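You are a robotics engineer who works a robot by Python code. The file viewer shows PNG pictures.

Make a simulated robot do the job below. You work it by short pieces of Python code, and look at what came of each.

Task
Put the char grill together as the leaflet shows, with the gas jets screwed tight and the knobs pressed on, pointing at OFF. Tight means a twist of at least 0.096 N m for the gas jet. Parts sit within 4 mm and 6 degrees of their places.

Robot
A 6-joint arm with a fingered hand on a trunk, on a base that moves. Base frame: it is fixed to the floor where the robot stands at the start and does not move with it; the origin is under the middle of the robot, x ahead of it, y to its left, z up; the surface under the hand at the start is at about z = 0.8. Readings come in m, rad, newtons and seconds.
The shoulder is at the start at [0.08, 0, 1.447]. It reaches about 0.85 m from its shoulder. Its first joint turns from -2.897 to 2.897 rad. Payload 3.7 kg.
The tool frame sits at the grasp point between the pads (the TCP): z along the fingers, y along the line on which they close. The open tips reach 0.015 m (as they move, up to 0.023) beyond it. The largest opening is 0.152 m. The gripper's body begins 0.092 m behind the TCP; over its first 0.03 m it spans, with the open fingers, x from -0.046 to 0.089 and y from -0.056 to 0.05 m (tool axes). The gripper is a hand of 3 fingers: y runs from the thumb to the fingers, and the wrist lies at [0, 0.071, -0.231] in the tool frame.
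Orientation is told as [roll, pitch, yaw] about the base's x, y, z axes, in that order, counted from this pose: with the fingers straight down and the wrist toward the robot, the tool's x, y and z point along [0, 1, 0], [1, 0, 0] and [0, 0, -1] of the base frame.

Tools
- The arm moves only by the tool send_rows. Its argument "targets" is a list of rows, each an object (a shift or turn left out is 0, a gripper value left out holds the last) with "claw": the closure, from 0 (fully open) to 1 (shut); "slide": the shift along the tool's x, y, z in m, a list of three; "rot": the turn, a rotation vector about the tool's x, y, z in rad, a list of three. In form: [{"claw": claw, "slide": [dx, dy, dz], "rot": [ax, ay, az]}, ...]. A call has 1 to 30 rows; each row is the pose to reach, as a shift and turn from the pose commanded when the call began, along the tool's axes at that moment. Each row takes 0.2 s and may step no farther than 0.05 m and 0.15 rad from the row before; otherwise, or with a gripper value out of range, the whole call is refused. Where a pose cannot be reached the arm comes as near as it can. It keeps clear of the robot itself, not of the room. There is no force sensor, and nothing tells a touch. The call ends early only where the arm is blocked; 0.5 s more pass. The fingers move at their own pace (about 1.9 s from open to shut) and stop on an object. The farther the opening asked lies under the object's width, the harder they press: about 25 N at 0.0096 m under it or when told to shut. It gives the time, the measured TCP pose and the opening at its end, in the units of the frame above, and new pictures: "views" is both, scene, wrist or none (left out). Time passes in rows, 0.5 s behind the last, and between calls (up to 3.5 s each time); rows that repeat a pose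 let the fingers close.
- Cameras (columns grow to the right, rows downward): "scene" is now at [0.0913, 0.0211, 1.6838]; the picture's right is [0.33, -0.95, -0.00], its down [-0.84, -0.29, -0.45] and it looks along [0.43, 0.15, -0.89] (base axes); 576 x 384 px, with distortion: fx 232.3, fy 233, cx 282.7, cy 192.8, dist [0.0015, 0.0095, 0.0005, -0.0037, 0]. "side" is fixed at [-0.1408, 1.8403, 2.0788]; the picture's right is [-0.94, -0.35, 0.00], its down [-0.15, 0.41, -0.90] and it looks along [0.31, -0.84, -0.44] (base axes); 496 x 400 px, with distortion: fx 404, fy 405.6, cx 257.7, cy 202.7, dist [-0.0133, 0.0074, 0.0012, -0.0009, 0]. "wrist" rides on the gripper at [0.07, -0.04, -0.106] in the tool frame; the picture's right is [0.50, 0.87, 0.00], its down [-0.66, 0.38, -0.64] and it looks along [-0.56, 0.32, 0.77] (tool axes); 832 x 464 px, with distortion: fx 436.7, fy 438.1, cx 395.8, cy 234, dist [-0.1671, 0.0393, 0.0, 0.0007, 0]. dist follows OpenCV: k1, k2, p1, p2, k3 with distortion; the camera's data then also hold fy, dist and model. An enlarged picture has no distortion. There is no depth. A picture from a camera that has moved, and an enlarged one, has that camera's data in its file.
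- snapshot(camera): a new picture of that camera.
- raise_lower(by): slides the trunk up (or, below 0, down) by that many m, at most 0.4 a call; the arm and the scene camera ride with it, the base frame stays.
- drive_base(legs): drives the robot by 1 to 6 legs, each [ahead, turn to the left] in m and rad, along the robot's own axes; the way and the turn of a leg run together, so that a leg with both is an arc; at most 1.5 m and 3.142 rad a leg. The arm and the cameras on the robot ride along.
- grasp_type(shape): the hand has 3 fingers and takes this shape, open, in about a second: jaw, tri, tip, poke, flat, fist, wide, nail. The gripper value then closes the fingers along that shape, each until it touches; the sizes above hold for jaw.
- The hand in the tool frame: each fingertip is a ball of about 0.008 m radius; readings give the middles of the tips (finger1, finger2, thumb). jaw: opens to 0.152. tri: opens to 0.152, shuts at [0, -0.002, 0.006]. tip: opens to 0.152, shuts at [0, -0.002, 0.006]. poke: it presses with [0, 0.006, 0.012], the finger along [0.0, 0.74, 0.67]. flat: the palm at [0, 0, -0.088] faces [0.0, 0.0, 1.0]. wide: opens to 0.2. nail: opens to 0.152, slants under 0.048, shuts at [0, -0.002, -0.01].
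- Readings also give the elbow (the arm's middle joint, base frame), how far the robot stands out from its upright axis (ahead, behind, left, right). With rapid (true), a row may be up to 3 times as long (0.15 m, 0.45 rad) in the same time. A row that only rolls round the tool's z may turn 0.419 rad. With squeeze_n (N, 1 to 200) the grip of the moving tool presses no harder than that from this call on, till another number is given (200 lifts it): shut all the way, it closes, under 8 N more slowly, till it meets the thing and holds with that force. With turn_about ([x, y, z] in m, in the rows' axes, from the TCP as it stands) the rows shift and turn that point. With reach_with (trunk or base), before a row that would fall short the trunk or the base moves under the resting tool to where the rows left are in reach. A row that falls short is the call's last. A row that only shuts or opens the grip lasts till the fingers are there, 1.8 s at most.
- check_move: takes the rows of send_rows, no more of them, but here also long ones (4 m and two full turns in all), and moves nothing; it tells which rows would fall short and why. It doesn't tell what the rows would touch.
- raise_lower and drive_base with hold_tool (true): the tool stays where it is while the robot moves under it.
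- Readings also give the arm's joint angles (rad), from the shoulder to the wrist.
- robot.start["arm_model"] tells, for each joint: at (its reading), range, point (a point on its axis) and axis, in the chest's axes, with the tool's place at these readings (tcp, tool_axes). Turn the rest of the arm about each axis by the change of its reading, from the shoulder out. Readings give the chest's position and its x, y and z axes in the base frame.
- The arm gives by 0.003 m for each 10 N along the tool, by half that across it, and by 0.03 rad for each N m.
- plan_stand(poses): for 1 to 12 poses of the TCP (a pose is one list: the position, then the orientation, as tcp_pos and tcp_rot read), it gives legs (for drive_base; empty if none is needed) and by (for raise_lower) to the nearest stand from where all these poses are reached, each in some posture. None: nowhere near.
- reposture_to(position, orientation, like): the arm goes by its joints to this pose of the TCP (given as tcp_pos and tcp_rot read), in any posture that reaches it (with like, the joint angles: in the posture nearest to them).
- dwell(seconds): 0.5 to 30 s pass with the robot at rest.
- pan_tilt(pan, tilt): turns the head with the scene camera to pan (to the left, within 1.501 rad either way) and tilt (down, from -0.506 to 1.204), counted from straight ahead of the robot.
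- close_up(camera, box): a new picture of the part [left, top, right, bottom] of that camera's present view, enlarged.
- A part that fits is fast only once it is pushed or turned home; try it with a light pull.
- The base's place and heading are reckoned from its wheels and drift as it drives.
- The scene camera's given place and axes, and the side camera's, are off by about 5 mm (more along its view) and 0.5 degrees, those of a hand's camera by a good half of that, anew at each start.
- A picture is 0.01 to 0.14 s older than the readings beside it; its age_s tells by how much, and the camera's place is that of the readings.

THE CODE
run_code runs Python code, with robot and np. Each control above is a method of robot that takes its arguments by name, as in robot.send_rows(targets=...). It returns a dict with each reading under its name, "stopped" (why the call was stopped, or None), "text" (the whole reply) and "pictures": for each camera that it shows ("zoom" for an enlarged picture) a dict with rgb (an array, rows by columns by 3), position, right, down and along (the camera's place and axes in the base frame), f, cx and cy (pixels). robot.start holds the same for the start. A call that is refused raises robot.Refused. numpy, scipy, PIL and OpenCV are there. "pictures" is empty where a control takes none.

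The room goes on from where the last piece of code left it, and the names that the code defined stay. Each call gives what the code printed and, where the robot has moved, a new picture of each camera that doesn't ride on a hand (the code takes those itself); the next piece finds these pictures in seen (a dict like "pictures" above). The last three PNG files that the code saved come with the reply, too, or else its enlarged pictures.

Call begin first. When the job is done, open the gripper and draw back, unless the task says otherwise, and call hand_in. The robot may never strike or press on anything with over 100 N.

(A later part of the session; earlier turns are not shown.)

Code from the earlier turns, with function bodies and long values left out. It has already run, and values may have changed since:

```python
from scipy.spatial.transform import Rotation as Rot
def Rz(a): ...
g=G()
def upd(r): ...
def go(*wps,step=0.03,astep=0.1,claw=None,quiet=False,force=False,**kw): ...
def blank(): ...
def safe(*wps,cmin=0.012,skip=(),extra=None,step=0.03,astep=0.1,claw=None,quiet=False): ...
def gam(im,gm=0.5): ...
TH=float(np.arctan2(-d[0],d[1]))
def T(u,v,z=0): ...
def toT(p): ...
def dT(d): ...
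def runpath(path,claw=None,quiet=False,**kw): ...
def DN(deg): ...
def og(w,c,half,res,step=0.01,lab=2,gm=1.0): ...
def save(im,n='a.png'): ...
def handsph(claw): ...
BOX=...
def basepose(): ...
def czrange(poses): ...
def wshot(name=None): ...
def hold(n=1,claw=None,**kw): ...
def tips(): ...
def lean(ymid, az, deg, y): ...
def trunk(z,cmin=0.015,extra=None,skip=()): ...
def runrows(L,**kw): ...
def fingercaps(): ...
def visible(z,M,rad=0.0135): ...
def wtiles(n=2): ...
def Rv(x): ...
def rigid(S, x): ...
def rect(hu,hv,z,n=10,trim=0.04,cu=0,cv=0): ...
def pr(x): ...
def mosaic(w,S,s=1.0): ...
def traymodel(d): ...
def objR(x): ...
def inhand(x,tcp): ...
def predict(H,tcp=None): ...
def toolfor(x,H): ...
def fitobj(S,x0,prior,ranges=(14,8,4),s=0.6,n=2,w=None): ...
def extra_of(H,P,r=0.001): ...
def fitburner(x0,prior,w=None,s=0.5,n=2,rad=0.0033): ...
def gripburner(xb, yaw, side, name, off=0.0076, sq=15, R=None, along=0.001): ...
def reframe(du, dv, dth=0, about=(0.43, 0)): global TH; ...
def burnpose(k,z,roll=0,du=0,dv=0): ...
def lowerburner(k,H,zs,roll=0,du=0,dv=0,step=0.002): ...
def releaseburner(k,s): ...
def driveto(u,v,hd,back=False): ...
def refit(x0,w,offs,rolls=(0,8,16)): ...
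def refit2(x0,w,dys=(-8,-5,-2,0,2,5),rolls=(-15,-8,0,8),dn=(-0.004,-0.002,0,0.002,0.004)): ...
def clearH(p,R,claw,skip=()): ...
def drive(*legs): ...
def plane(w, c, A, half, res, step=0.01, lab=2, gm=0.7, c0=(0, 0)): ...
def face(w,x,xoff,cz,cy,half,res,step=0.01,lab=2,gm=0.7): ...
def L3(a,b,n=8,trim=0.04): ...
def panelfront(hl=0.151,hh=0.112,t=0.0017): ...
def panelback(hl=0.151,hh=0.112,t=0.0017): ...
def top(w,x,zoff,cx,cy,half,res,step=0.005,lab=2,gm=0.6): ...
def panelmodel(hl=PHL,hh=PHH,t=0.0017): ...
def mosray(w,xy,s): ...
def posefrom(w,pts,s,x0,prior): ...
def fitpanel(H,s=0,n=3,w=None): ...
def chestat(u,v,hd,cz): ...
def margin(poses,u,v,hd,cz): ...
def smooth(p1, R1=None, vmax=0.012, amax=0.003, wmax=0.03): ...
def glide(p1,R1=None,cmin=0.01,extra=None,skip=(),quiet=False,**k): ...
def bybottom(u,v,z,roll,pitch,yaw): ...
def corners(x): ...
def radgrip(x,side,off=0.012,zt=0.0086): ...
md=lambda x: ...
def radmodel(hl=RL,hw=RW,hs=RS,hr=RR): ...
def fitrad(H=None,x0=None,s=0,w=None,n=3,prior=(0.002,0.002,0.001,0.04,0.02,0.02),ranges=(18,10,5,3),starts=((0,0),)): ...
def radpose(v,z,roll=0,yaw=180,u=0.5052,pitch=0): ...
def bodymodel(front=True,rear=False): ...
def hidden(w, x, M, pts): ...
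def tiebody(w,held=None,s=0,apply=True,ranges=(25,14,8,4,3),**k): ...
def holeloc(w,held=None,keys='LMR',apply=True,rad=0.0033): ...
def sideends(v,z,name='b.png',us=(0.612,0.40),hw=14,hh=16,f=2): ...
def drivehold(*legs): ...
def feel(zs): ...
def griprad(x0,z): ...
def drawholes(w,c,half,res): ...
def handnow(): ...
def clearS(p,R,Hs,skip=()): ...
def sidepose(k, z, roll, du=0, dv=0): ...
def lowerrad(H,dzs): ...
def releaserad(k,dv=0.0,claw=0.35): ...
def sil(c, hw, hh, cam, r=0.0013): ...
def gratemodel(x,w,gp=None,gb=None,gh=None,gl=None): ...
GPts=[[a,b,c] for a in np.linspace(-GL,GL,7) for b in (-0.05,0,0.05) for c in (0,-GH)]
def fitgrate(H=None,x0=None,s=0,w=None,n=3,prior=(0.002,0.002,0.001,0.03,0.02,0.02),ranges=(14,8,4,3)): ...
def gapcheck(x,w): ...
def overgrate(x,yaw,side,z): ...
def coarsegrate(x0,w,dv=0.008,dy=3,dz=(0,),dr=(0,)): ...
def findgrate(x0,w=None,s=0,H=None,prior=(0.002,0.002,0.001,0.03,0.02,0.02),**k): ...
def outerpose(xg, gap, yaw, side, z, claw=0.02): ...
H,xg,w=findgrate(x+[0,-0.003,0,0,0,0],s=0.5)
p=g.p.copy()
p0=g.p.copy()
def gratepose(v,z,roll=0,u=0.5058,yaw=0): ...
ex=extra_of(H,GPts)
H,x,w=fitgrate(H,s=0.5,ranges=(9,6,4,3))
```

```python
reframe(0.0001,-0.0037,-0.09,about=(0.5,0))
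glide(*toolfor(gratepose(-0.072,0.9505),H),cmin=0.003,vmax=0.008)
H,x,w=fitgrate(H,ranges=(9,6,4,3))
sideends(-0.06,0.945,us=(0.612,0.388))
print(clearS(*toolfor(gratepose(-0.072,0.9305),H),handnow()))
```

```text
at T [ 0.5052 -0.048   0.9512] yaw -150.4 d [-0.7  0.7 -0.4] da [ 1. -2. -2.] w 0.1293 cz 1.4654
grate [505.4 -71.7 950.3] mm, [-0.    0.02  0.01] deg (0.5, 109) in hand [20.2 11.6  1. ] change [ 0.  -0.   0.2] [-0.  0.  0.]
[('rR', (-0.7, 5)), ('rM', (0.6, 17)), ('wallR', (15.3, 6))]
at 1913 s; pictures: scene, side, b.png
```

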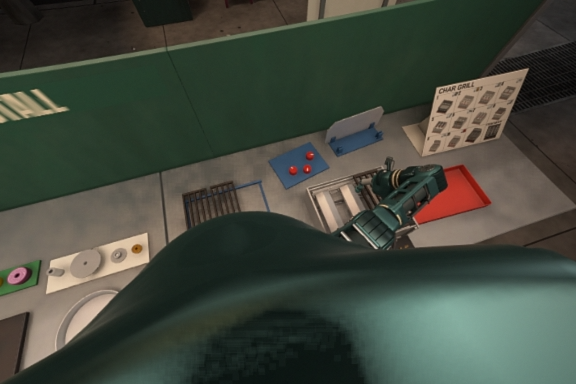

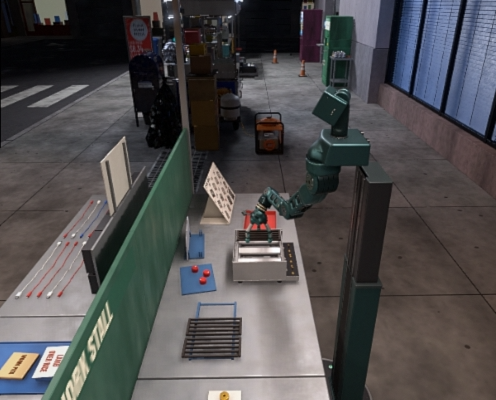

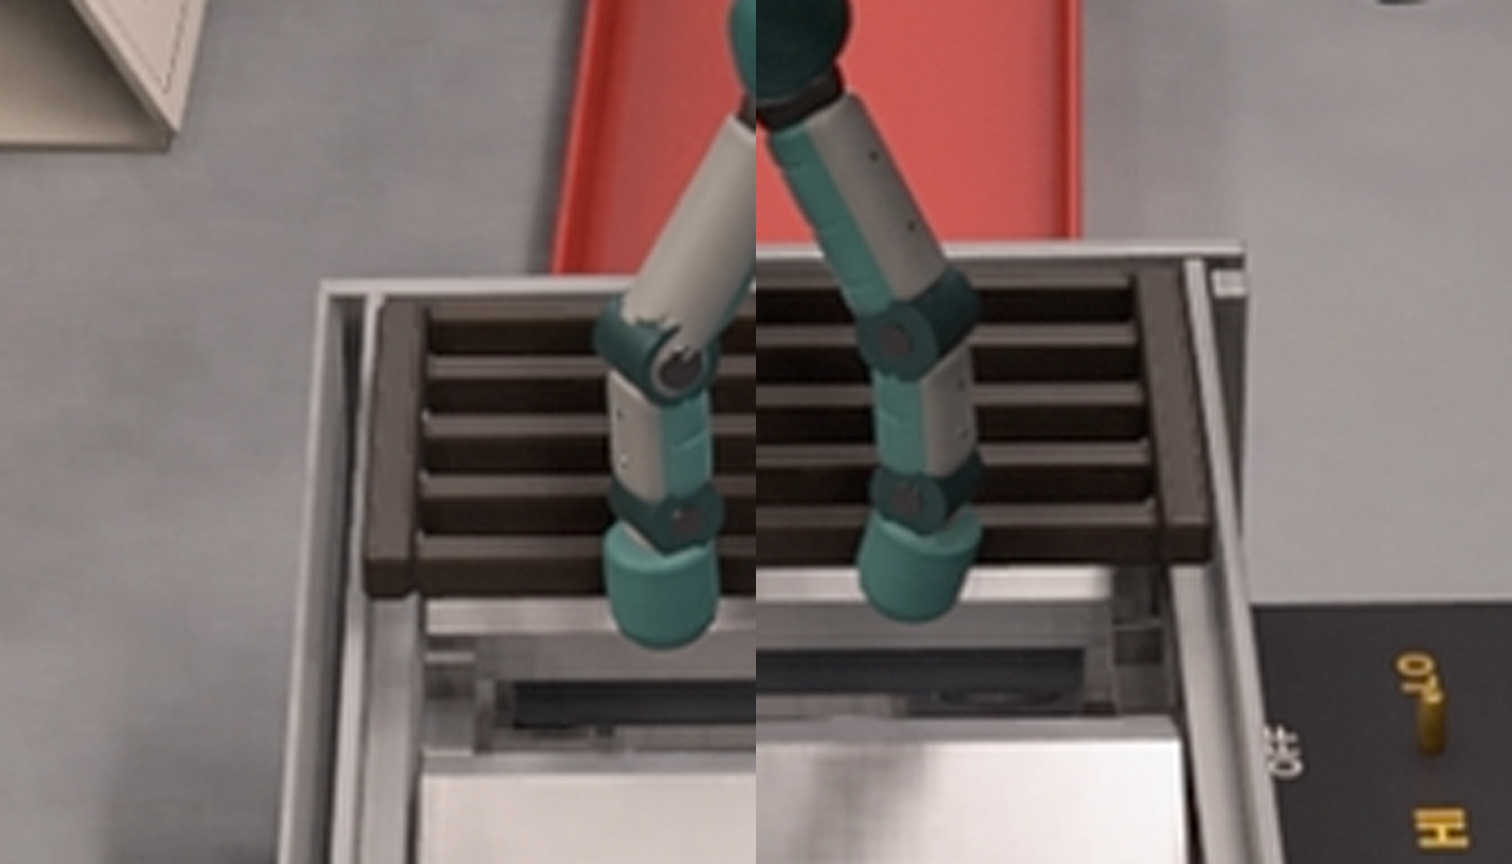

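```python
def lowergrate(H,dzs):
    p=g.p.copy(); g.free=False
    for dz in dzs:
        runpath(smooth(p+[0,0,-dz],vmax=0.002,amax=0.001),quiet=True); H1,x,w=fitgrate(H,ranges=(12,6,4,3)); e=g.cp[2]-g.p[2]; print('   dz',dz,'give',(dT(g.cp-g.p)*1000).round(1))
        ch=np.degrees(Rot.from_matrix(H[1].T@H1[1]).as_rotvec())
        if abs(ch[1])>0.5 or e>0.0017: break
    return x,w
glide(g.p+Rz(TH)@[-0.0007,0,0],cmin=0.002,vmax=0.002,quiet=True)
x,w=lowergrate(H,(0.006,0.014,0.018,0.020,0.0215))
sideends(-0.06,0.935,us=(0.612,0.388))
```

```text
grate [504.5 -70.7 944.8] mm, [ 0.04 -0.05 -0.05] deg (0.51, 109) in hand [20.3 11.5  1. ] change [ 0.1 -0.1  0. ] [-0.1  0.   0. ]
   dz 0.006 give [-0.2  1.   0.5]
grate [504.6 -72.5 936.3] mm, [ 0.04 -0.09  0.03] deg (0.43, 109) in hand [20.1 11.9  1. ] change [-0.1  0.3  0.1] [-0. -0.  0.]
   dz 0.014 give [ 0.3 -0.8  0. ]
grate [504.2 -71.9 933. ] mm, [-0.21 -0.17  0.02] deg (0.45, 109) in hand [20.1 12.   1. ] change [-0.1  0.3  0.1] [-0.2 -0.   0. ]
   dz 0.018 give [-0.1 -0.2  0.7]
grate [505.3 -71.7 932.2] mm, [-0.1  -0.09  0.06] deg (0.49, 109) in hand [20.2 11.7  1.2] change [0.  0.1 0.2] [-0.1  0.   0.1]
   dz 0.02 give [0.8 0.  2.1]
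at 1920 s; pictures: scene, side, b.png
```

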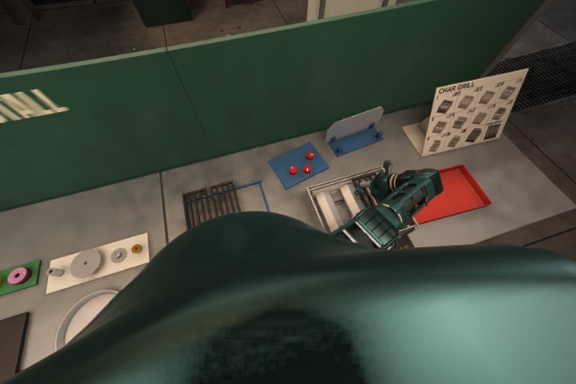

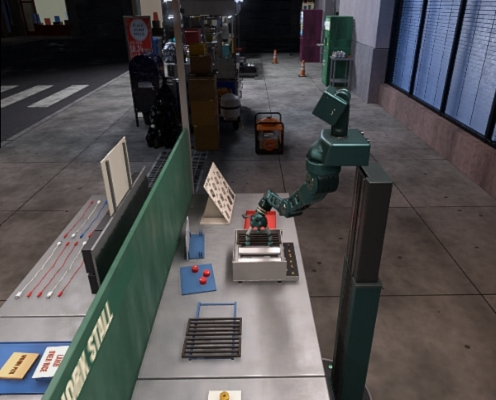

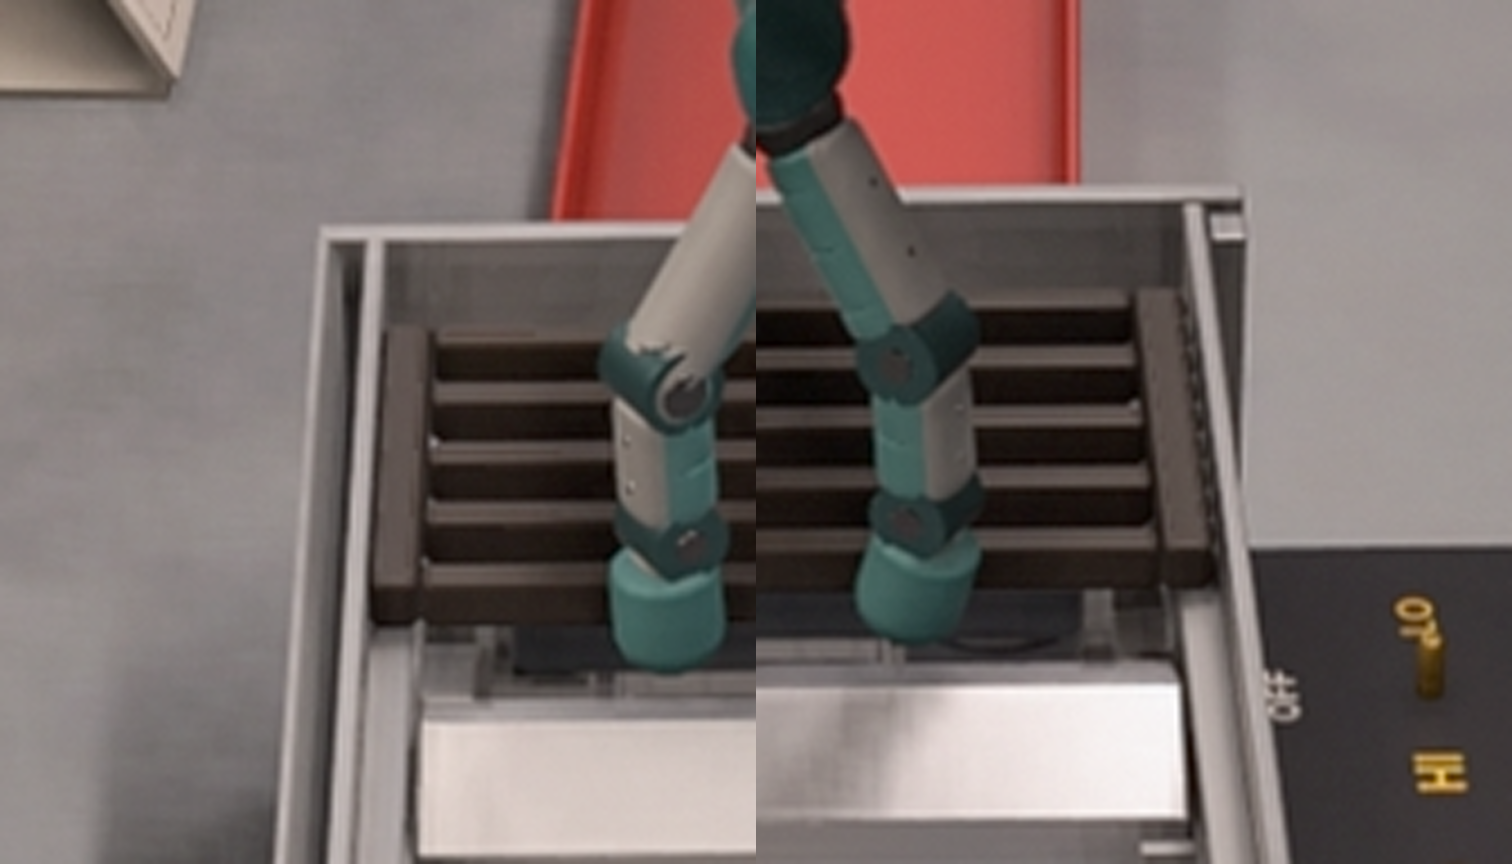

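```python
x,w=lowergrate(H,(0.002,))
def releasegrate(dv,lift,claw=0.02):
    p=g.p+[0,0,lift]; p2=p+Rz(TH)@[0,dv,0]
    runrows([(p,g.R,1.0),(p+(p2-p)*0.3,g.R,claw),(p+(p2-p)*0.7,g.R,claw),(p2,g.R,claw),(p2,g.R,claw),(p2,g.R,claw)]); g.free=True; print(tips())
    go((g.p+[0,0,0.012],None),step=0.003,quiet=True); go((g.p+[0,0,0.02],None),step=0.007,quiet=True)
if g.cp[2]-g.p[2]>0.0025:
    releasegrate(-0.002,0.003)
    _,x1,w=findgrate(gratepose(-0.072,0.931),s=0.5)
```

```text
grate [504.  -72.3 929.8] mm, [-0.06  0.12  0.09] deg (0.47, 107) in hand [20.3 11.7  1.1] change [0.  0.1 0.1] [-0.1  0.1  0.1]
   dz 0.002 give [-0.6 -0.5  1.6]
at 1921 s; pictures: scene, side, 3976_zoom.png, 3977_zoom.png, 3978_zoom.png
```

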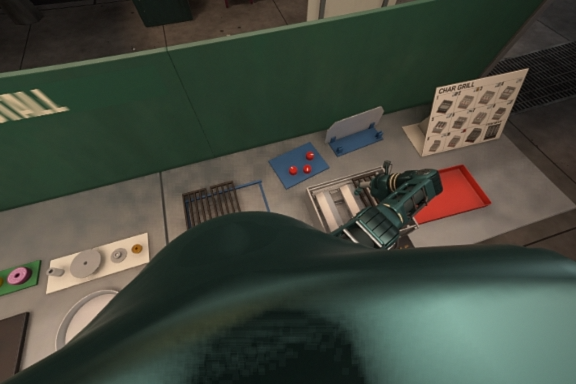

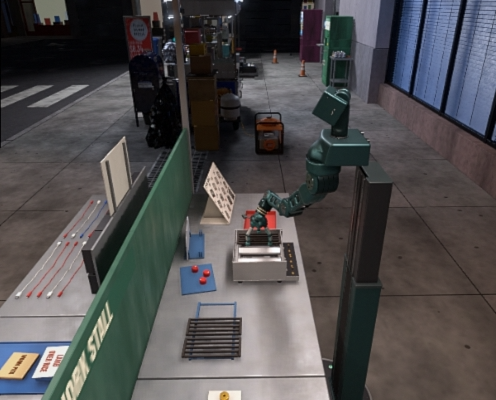

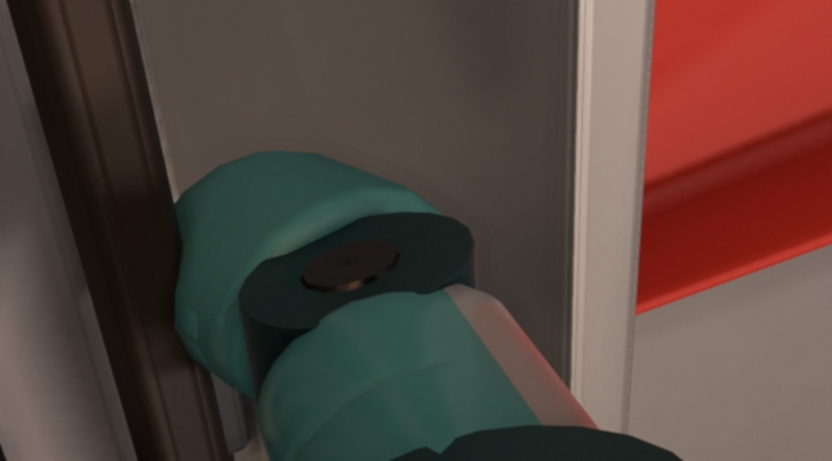

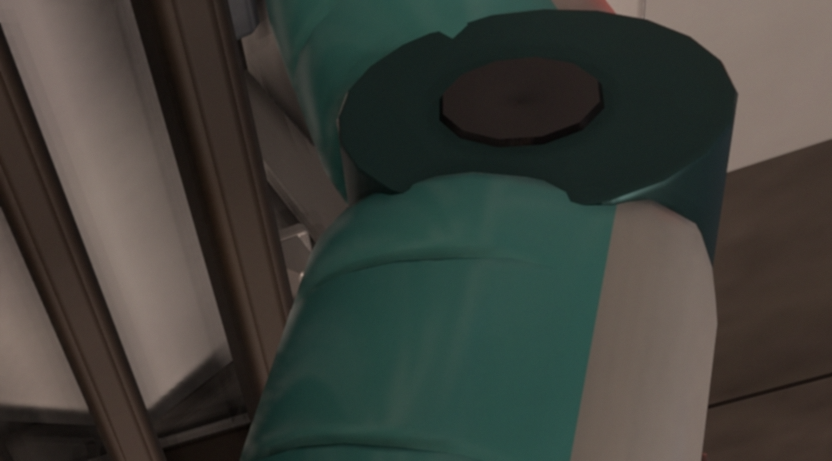

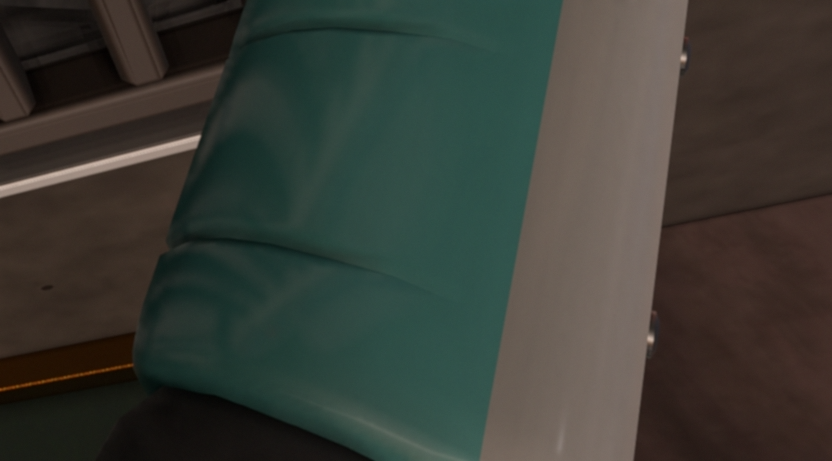

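```python
for k in range(3):
    x,w=lowergrate(H,(0.0015,))
    if g.cp[2]-g.p[2]>0.0025: break
print(x[2])
if g.cp[2]-g.p[2]>0.0025:
    releasegrate(-0.002,0.003)
    _,x1,w=findgrate(gratepose(-0.072,0.9295),s=0.5)
else: blank()
```

```text
grate [504.  -72.3 929.5] mm, [0.15 0.12 0.1 ] deg (0.44, 108) in hand [20.3 11.7  1. ] change [0.1 0.1 0. ] [0.  0.1 0.1]
   dz 0.0015 give [-0.5 -0.6  2.7]
0.9294864684294413
tips [[71.5, 41.4, 5.6], [-71.5, 42.5, 6.2], [-0.1, -82.5, 6.6]] circle c [-0.3  0.3] r 82.8 w 149.2
grate [505.1 -72.7 928.6] mm, [0.03 0.15 0.04] deg (0.45, 113) in hand [20.5 10.8 35. ]
at 1926 s; pictures: scene, side, a.png
```

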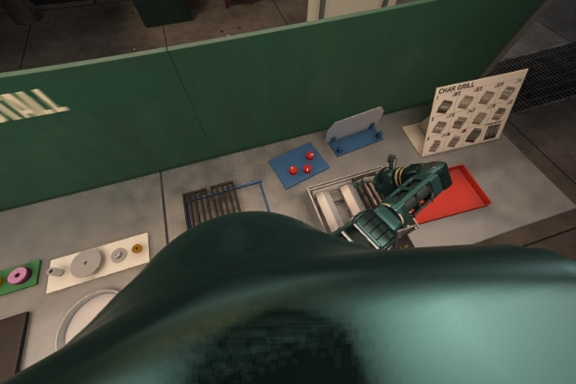

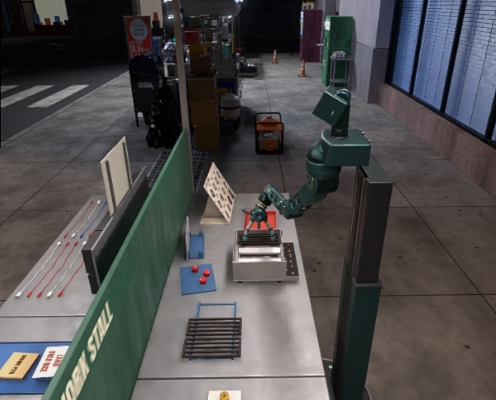

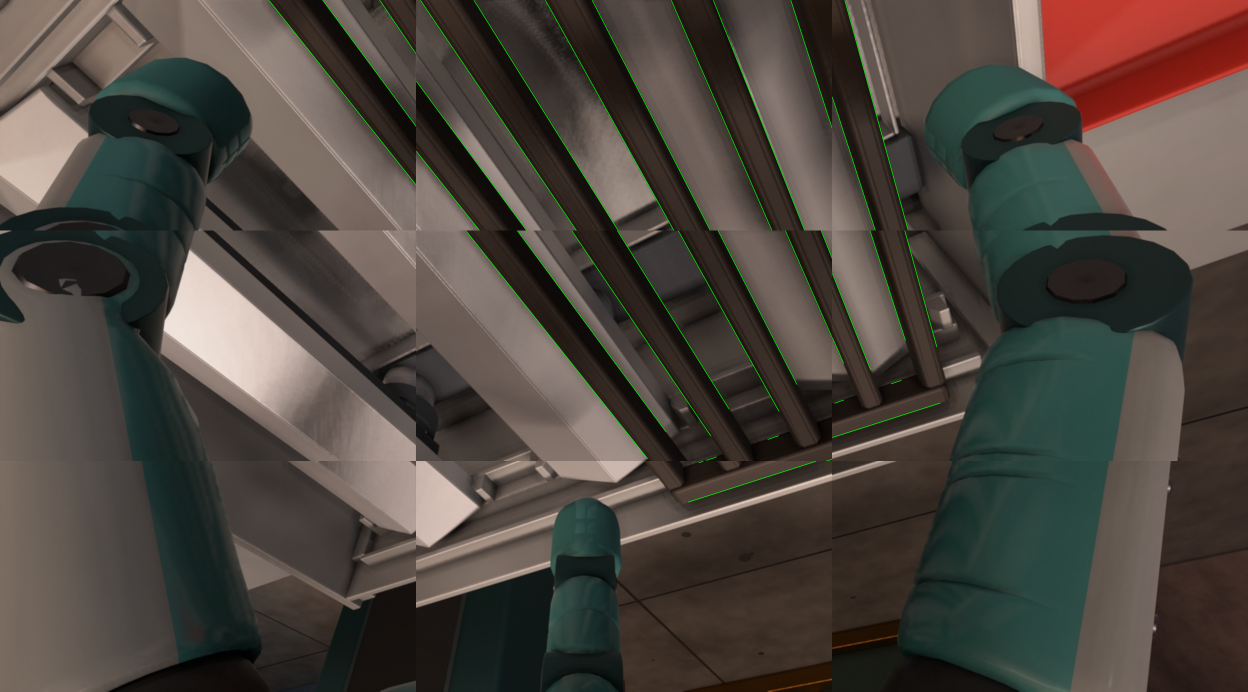

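```python
BOX['g1']=([0.387,-0.123,0.8],[0.624,-0.0225,0.929])
def pairpose(u,v,z,R,claw,single=30):
    r=0.008+0.076*(1-claw); a=np.radians(single); m=np.array([-r/2*np.cos(a),-r/2*np.sin(a),0.006]); return T(u,v,z)-R@m,R
Rl=lean(-150,90,15,-150); cl=0.4
P=[pairpose(0.505,v,z,Rl,cl) for v,z in ((-0.008,0.955),(-0.008,0.927),(-0.046,0.9245))]
print(czrange(P))
for p,R in P: print(clearS(p,R,handsph(cl)))
blank()
```

```text
[(1.35, 0.03), (1.36, 0.06), (1.37, 0.08), (1.38, 0.11), (1.39, 0.14), (1.4, 0.16), (1.41, 0.19), (1.42, 0.22), (1.43, 0.25), (1.44, 0.27), (1.45, 0.3), (1.46, 0.33), (1.47, 0.36), (1.48, 0.39)]
[('g1', (21.3, 11)), ('rM', (29.5, 11)), ('rR', (50.3, 5))]
[('rM', (1.5, 11)), ('g1', (6.0, 11)), ('rR', (22.3, 5))]
[('g1', (-13.0, 11)), ('rM', (9.2, 17)), ('rR', (18.8, 11))]
at 1926 s; pictures: a.png
```

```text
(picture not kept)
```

```python
safe(pairpose(0.505,-0.008,0.958,Rl,cl),claw=cl,cmin=0.008,step=0.015,astep=0.06); hold(3); wshot()
go(pairpose(0.505,-0.010,0.9275,Rl,cl),step=0.005,quiet=True); g.free=False
go(pairpose(0.505,-0.018,0.9255,Rl,cl),step=0.002,quiet=True)
go(pairpose(0.505,-0.042,0.9245,Rl,cl),step=0.002)
_,x1,w=findgrate(gratepose(-0.099,0.929),s=0.5); Q=gapcheck(x1,w)
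save(og(w,(0.45,-0.11,0.929),(0.075,0.07),0.00015,0.005,gm=0.6),'b.png')
```

```text
at T [ 0.5048 -0.0319  0.9715] yaw -150.7 d [-0.2  0.4  0.8] da [ 3. -4.  2.] w 0.0915 cz 1.4653
at T [ 0.5062 -0.0667  0.9377] yaw -150.8 d [ 1.2 -0.4  0.5] da [-5.  0.  2.] w 0.0901 cz 1.4654
grate [505.  -99.2 929.5] mm, [ 0.16 -0.04 -0.07] deg (0.48, 97) in hand [25.  16.1 16.1] 
   tips in grate axes [[1.7, -20.7, 16.5], [-45.3, 57.4, -6.2], [48.1, 58.0, -5.5]]
at 1934 s; pictures: scene, side, a.png, b.png
```

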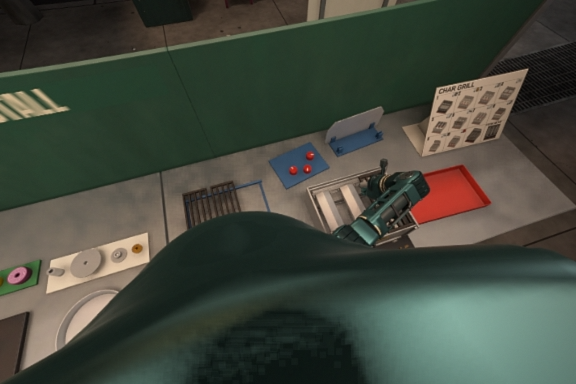

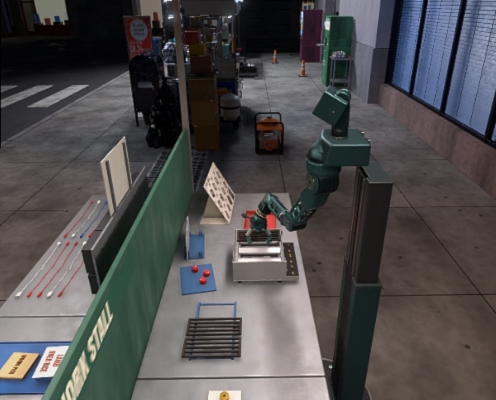

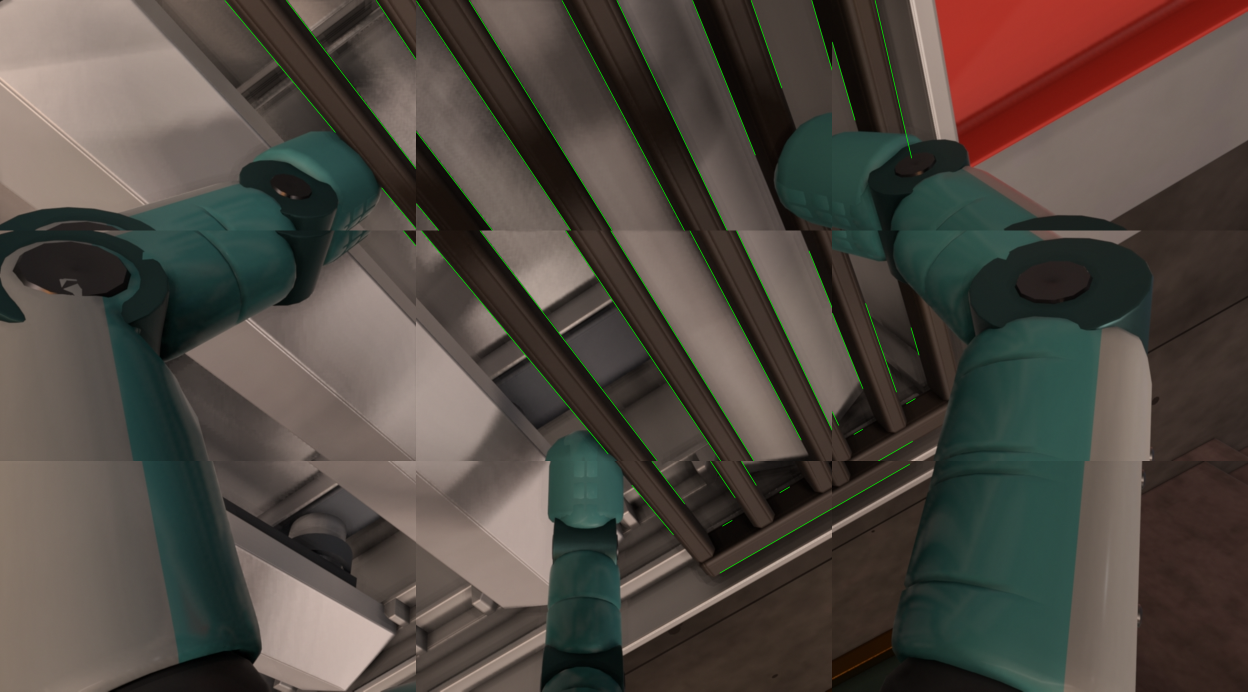

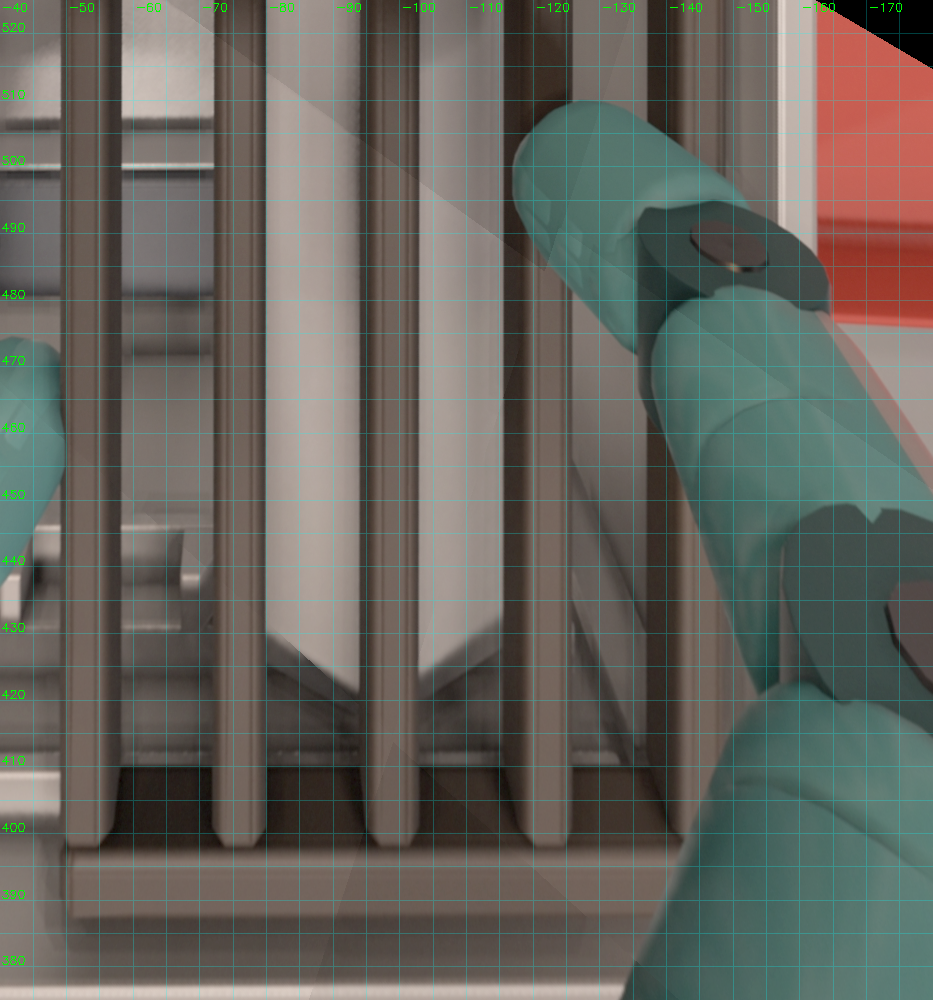

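```python
import inspect
print(g.p, toT(g.p), g.free, basepose())
print(BOX.keys())
blank()
```

```text
[0.5335 0.0529 0.9372] [ 0.505  -0.0663  0.9372] False (array([0.1856, 0.3911]), np.float64(-0.668815871690327))
dict_keys(['table', 'wallL', 'wallR', 'wallB', 'postLi', 'postRi', 'postLo', 'postRo', 'ledge1', 'ledge2', 'ledge3', 'manif', 'panel', 'leaflet', 'wall', 'mat', 'guardL1', 'guard', 'grates', 'drip', 'handle', 'bM', 'redtray', 'bR', 'bL', 'front', 'frontU', 'frontL', 'rack', 'rM', 'rR', 'rL', 'g1'])
at 1934 s; pictures: a.png
```

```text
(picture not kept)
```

```python
print(toT(pairpose(0.505,-0.042,0.9245,Rl,cl)[0]), toT(g.cp), tips())
print(BOX['g1'],BOX['grates'],BOX['guard'],BOX['guardL1'])
blank()
```

```text
[ 0.505  -0.0663  0.9372] [ 0.5064 -0.0662  0.9372] tips [[46.9, 26.9, 5.7], [-47.0, 26.7, 7.0], [-0.4, -54.3, 6.0]] circle c [ 0.  -0.2] r 54.1 w 90.1
([0.387, -0.123, 0.8], [0.624, -0.0225, 0.929]) ([0.585, 0.3, 0.8], [0.825, 0.645, 0.822]) ([0.9, -0.37, 0.8], [0.96, -0.06, 0.94]) ([0.89, -0.06, 0.8], [0.906, -0.04, 0.914])
at 1934 s; pictures: a.png
```

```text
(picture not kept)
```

```python
for v in (-0.0435,-0.045):
    runpath(smooth(*pairpose(0.505,v,0.9245,Rl,cl),vmax=0.001,amax=0.001),quiet=True); print(v,'give',(dT(g.cp-g.p)*1000).round(1))
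H_,x,w=fitgrate(None,x0=gratepose(-0.102,0.929),ranges=(9,6,4,3),s=0)
runpath(smooth(*pairpose(0.505,-0.039,0.9245,Rl,cl),vmax=0.002,amax=0.001),quiet=True)
g.free=True
go((g.p+[0,0,0.02],None),step=0.005)
H_,x,w=fitgrate(None,x0=x,ranges=(9,6,4,3),s=1)
```

```text
-0.0435 give [1.4 1.6 0. ]
-0.045 give [1.4 3.1 0. ]
grate [ 504.4 -102.   929.6] mm, [ 0.22 -0.02  0.18] deg (0.46, 97) in hand [25.5 15.6 16.3] 
at T [ 0.5043 -0.0642  0.9563] yaw -150.7 d [-0.7 -0.9 -0.9] da [-5.  0.  3.] w 0.091 cz 1.4655
grate [ 504.2 -101.6  929.4] mm, [0.53 0.06 0.04] deg (0.45, 93) in hand [25.3 15.5 36.7]
at 1938 s; pictures: scene, side
```

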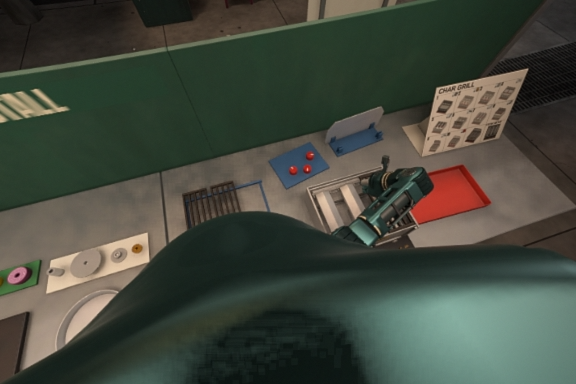

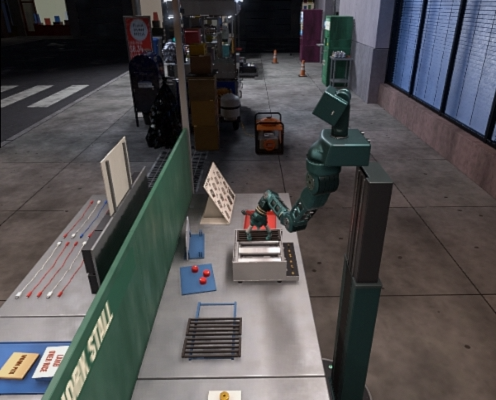

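```python
BOX['g1']=([0.387,-0.153,0.8],[0.624,-0.0515,0.9295])
w=wshot(); save(gam(w['rgb'],0.7),'a.png')
```

```text
at 1938 s; pictures: a.png
```

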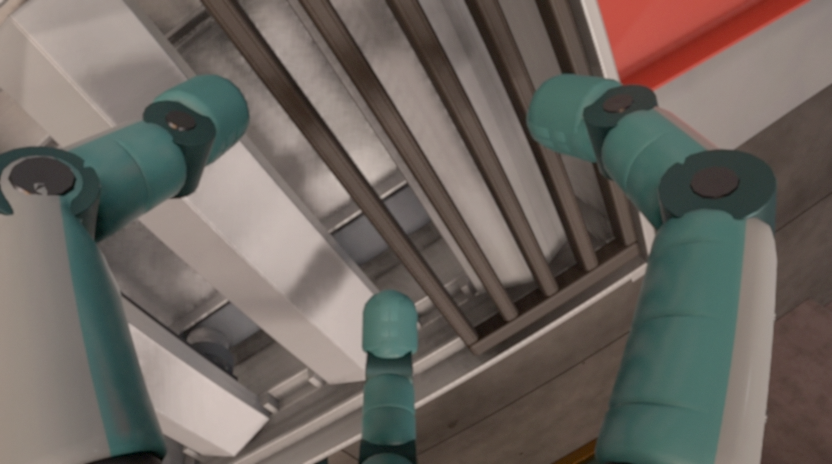

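```python
x2=gratepose(0.464,0.8207,u=0.705)
for yaw,side in [(-150,90),(-90,-90)]:
    pk=outerpose(x2,0.025,yaw,side,0.8203); pku=(pk[0]+[0,0,0.06],pk[1])
    print(yaw,'pick',czrange([pk,pku]))
    for v in (0.072,0.03):
        pl=overgrate(gratepose(v,0.929),yaw,side,0.929); plu=(pl[0]+[0,0,0.06],pl[1])
        print(yaw,v,'place',czrange([pl,plu]))
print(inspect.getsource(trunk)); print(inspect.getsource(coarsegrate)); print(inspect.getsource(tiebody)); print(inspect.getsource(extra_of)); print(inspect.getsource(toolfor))
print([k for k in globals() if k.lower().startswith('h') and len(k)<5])
blank()
```

```text
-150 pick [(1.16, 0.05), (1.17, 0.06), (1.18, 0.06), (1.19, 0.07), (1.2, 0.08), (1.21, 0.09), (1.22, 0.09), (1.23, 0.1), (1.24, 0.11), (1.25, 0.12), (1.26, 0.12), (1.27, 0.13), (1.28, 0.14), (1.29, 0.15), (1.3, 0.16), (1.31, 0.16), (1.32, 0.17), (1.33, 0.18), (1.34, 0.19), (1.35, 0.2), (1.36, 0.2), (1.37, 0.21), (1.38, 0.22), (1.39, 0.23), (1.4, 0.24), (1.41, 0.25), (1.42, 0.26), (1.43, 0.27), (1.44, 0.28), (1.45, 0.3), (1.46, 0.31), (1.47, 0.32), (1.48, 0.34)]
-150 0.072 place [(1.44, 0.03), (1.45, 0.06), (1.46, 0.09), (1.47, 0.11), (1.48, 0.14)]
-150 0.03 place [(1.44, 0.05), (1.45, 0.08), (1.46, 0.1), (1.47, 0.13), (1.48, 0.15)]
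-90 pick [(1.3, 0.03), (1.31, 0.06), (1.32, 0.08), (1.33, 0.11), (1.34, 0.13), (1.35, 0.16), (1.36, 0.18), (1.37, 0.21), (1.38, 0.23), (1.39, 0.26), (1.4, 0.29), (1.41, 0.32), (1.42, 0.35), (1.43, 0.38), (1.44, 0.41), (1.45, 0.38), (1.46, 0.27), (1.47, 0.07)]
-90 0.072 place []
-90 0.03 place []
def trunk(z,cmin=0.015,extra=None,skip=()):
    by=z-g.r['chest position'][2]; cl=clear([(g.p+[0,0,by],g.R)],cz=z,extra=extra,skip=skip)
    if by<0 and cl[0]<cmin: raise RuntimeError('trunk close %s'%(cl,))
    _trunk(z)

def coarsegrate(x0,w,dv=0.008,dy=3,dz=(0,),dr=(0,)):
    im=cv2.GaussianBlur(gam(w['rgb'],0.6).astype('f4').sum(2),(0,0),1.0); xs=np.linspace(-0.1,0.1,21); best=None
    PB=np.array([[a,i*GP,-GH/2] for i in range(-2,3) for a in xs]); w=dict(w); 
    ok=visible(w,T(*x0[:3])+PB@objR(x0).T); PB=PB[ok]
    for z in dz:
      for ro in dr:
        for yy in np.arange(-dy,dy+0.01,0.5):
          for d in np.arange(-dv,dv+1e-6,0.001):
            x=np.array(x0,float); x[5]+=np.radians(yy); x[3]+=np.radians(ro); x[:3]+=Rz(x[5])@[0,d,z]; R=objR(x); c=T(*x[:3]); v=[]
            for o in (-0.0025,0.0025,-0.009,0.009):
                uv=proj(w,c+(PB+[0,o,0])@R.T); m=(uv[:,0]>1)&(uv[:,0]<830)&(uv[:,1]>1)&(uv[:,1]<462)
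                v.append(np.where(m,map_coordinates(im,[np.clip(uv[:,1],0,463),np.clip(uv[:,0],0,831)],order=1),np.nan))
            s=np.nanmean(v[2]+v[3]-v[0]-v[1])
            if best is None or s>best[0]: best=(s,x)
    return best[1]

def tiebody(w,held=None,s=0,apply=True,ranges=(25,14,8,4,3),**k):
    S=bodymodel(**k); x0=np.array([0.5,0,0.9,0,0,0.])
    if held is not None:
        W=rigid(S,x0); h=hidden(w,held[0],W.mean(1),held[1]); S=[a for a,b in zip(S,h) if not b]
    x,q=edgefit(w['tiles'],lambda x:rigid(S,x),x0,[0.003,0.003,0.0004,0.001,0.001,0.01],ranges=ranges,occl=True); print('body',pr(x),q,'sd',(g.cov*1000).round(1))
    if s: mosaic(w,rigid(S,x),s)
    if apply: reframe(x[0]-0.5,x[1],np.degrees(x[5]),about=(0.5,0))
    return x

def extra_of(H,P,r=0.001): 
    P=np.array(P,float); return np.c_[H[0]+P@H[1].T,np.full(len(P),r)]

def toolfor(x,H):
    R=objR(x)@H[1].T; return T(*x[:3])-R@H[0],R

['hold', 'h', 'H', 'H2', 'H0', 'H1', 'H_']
at 1938 s; pictures: a.png
```

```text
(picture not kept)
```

```python
safe((g.p+[0,0,0.05],None),cmin=0.005,quiet=True)
hold(3,0.02)
pk=outerpose(x2,0.025,-150,90,0.99)
safe((T(0.55,0.05,1.01),DN(-150)),(pk[0],pk[1]))
safe((outerpose(x2,0.025,-150,90,0.865)))
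_,x2,w=findgrate(x2,s=0.6)
```

```text
at T [0.7053 0.4853 0.9888] yaw -149.9 d [ 0.3 -0.1 -1.2] da [-4. -3.  2.] w 0.149 cz 1.4644
at T [0.705  0.4837 0.8651] yaw -149.9 d [ 0.  -1.7  0.1] da [-2. -3.  2.] w 0.149 cz 1.4649
grate [705.5 473.7 820. ] mm, [ 0.12  0.2  -0.  ] deg (0.25, 121) in hand [ 9.7  5.4 44.7]
at 1947 s; pictures: scene, side, a.png
```

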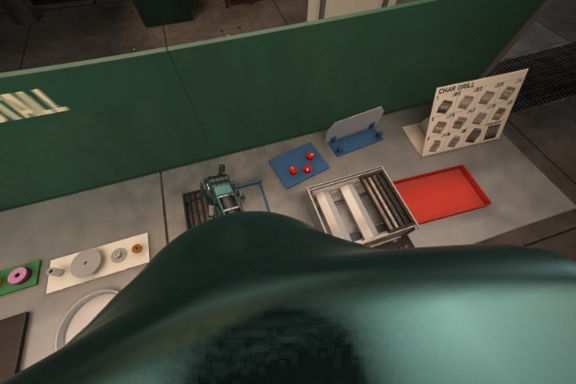

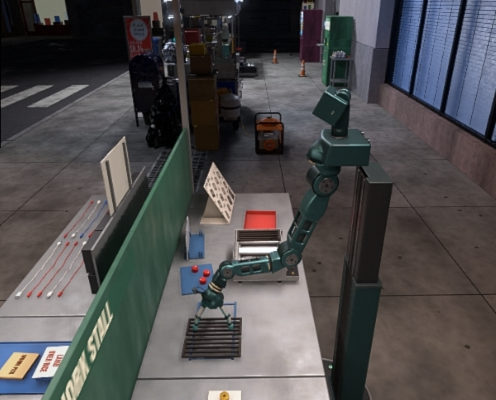

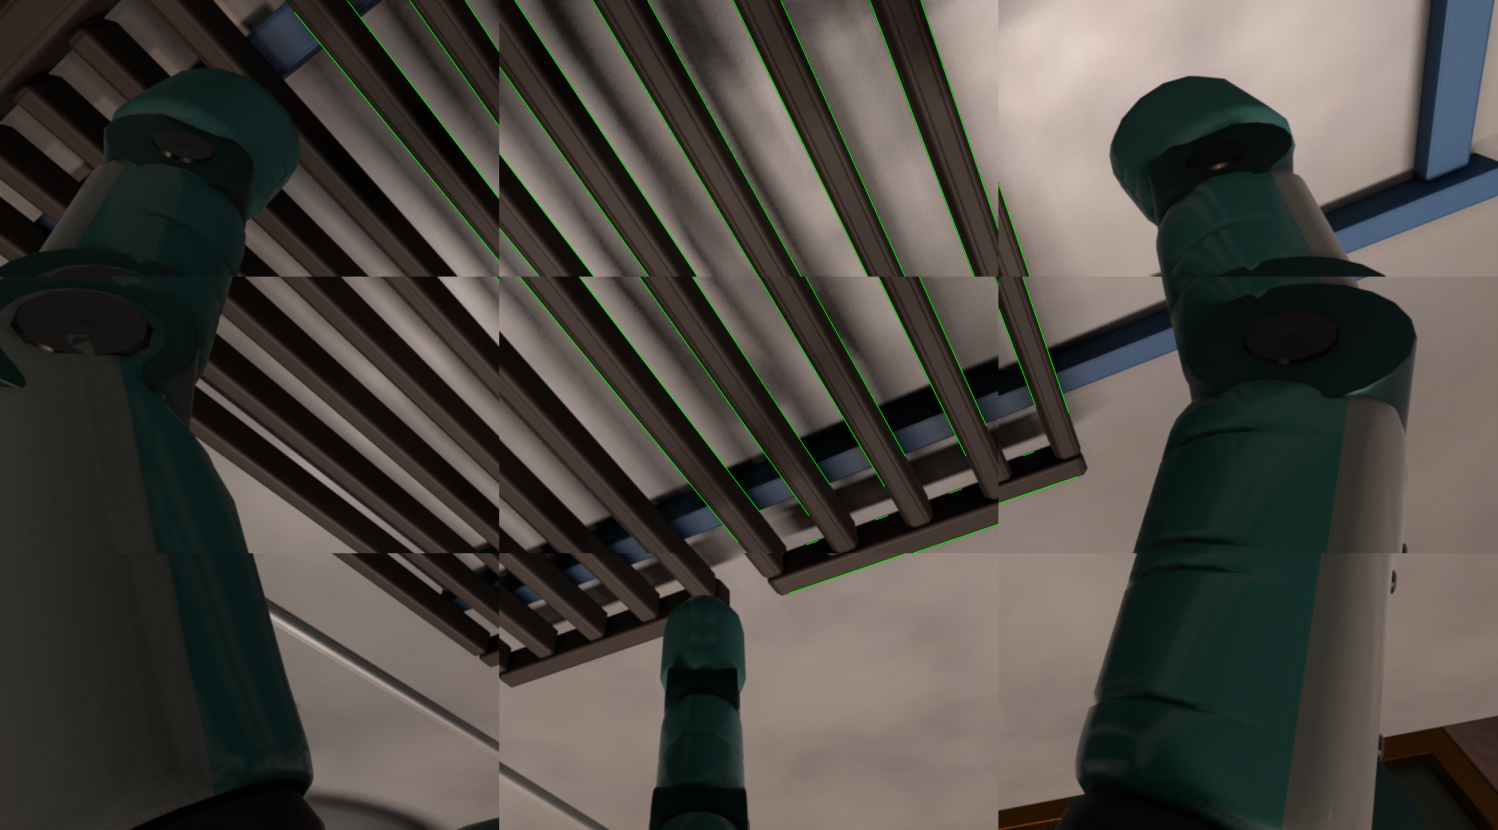

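```python
_,x3,w=findgrate(gratepose(0.4737+0.122,0.820,u=0.705),w=w,s=0.6)
print('gap',(x3[1]-x2[1]-0.1003)*1000)
```

```text
grate [701.9 594.2 818.3] mm, [ 1.19 -0.33 -0.37] deg (0.55, 108) in hand [-96.4 -51.8  46.4] 
gap 20.208638154058654
at 1947 s; pictures: a.png
```

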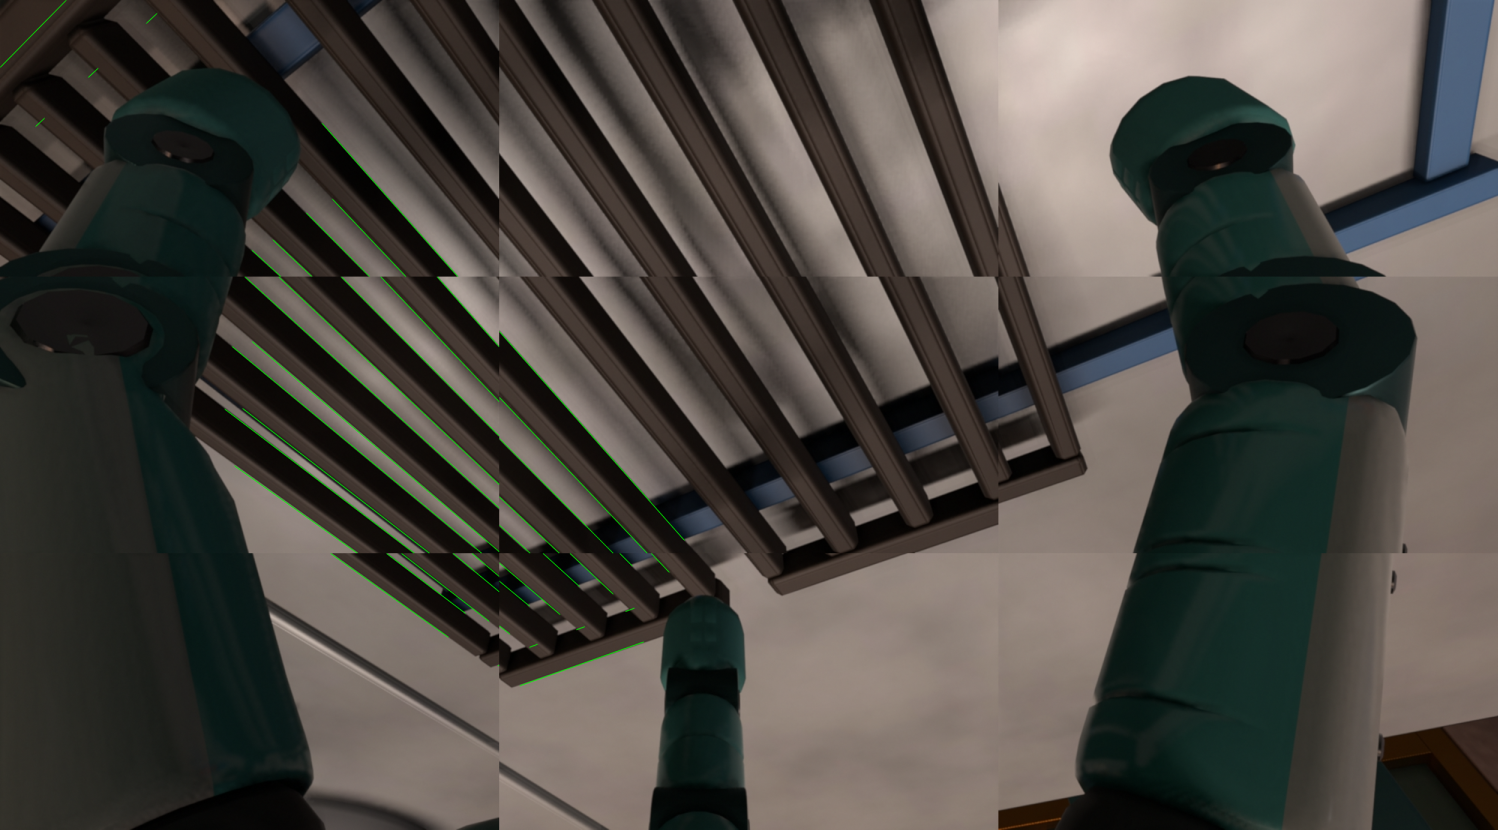

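```python
_,x3,w=findgrate(gratepose(0.4737+0.120,0.820,u=0.705),w=w,prior=(0.002,0.002,0.00005,0.0005,0.0005,0.02))
print('gap',(x3[1]-x2[1]-0.1003)*1000)
safe((outerpose(x2,0.02,-150,90,0.90)),quiet=True)
w=wtiles(3)
_,x3,w=findgrate(x3,w=w,prior=(0.002,0.002,0.00005,0.0005,0.0005,0.02))
_,x2b,w=findgrate(x2,w=w,prior=(0.002,0.002,0.00005,0.0005,0.0005,0.02))
save(og(w,(0.70,0.53,0.8155),0.14,0.0002),'a.png')
```

```text
grate [704.7 592.7 820. ] mm, [ 0.49 -0.   -0.01] deg (0.92, 108) in hand [-93.8 -53.5  44.7] 
gap 18.796018274336245
grate [704.4 592.1 820. ] mm, [ 0.49 -0.01 -0.1 ] deg (0.51, 129) in hand [-86.9 -48.9  80.6] 
grate [705.4 473.  820.2] mm, [0.12 0.2  0.01] deg (0.04, 111) in hand [16.7  9.8 80.4]
at 1948 s; pictures: scene, side, a.png
```

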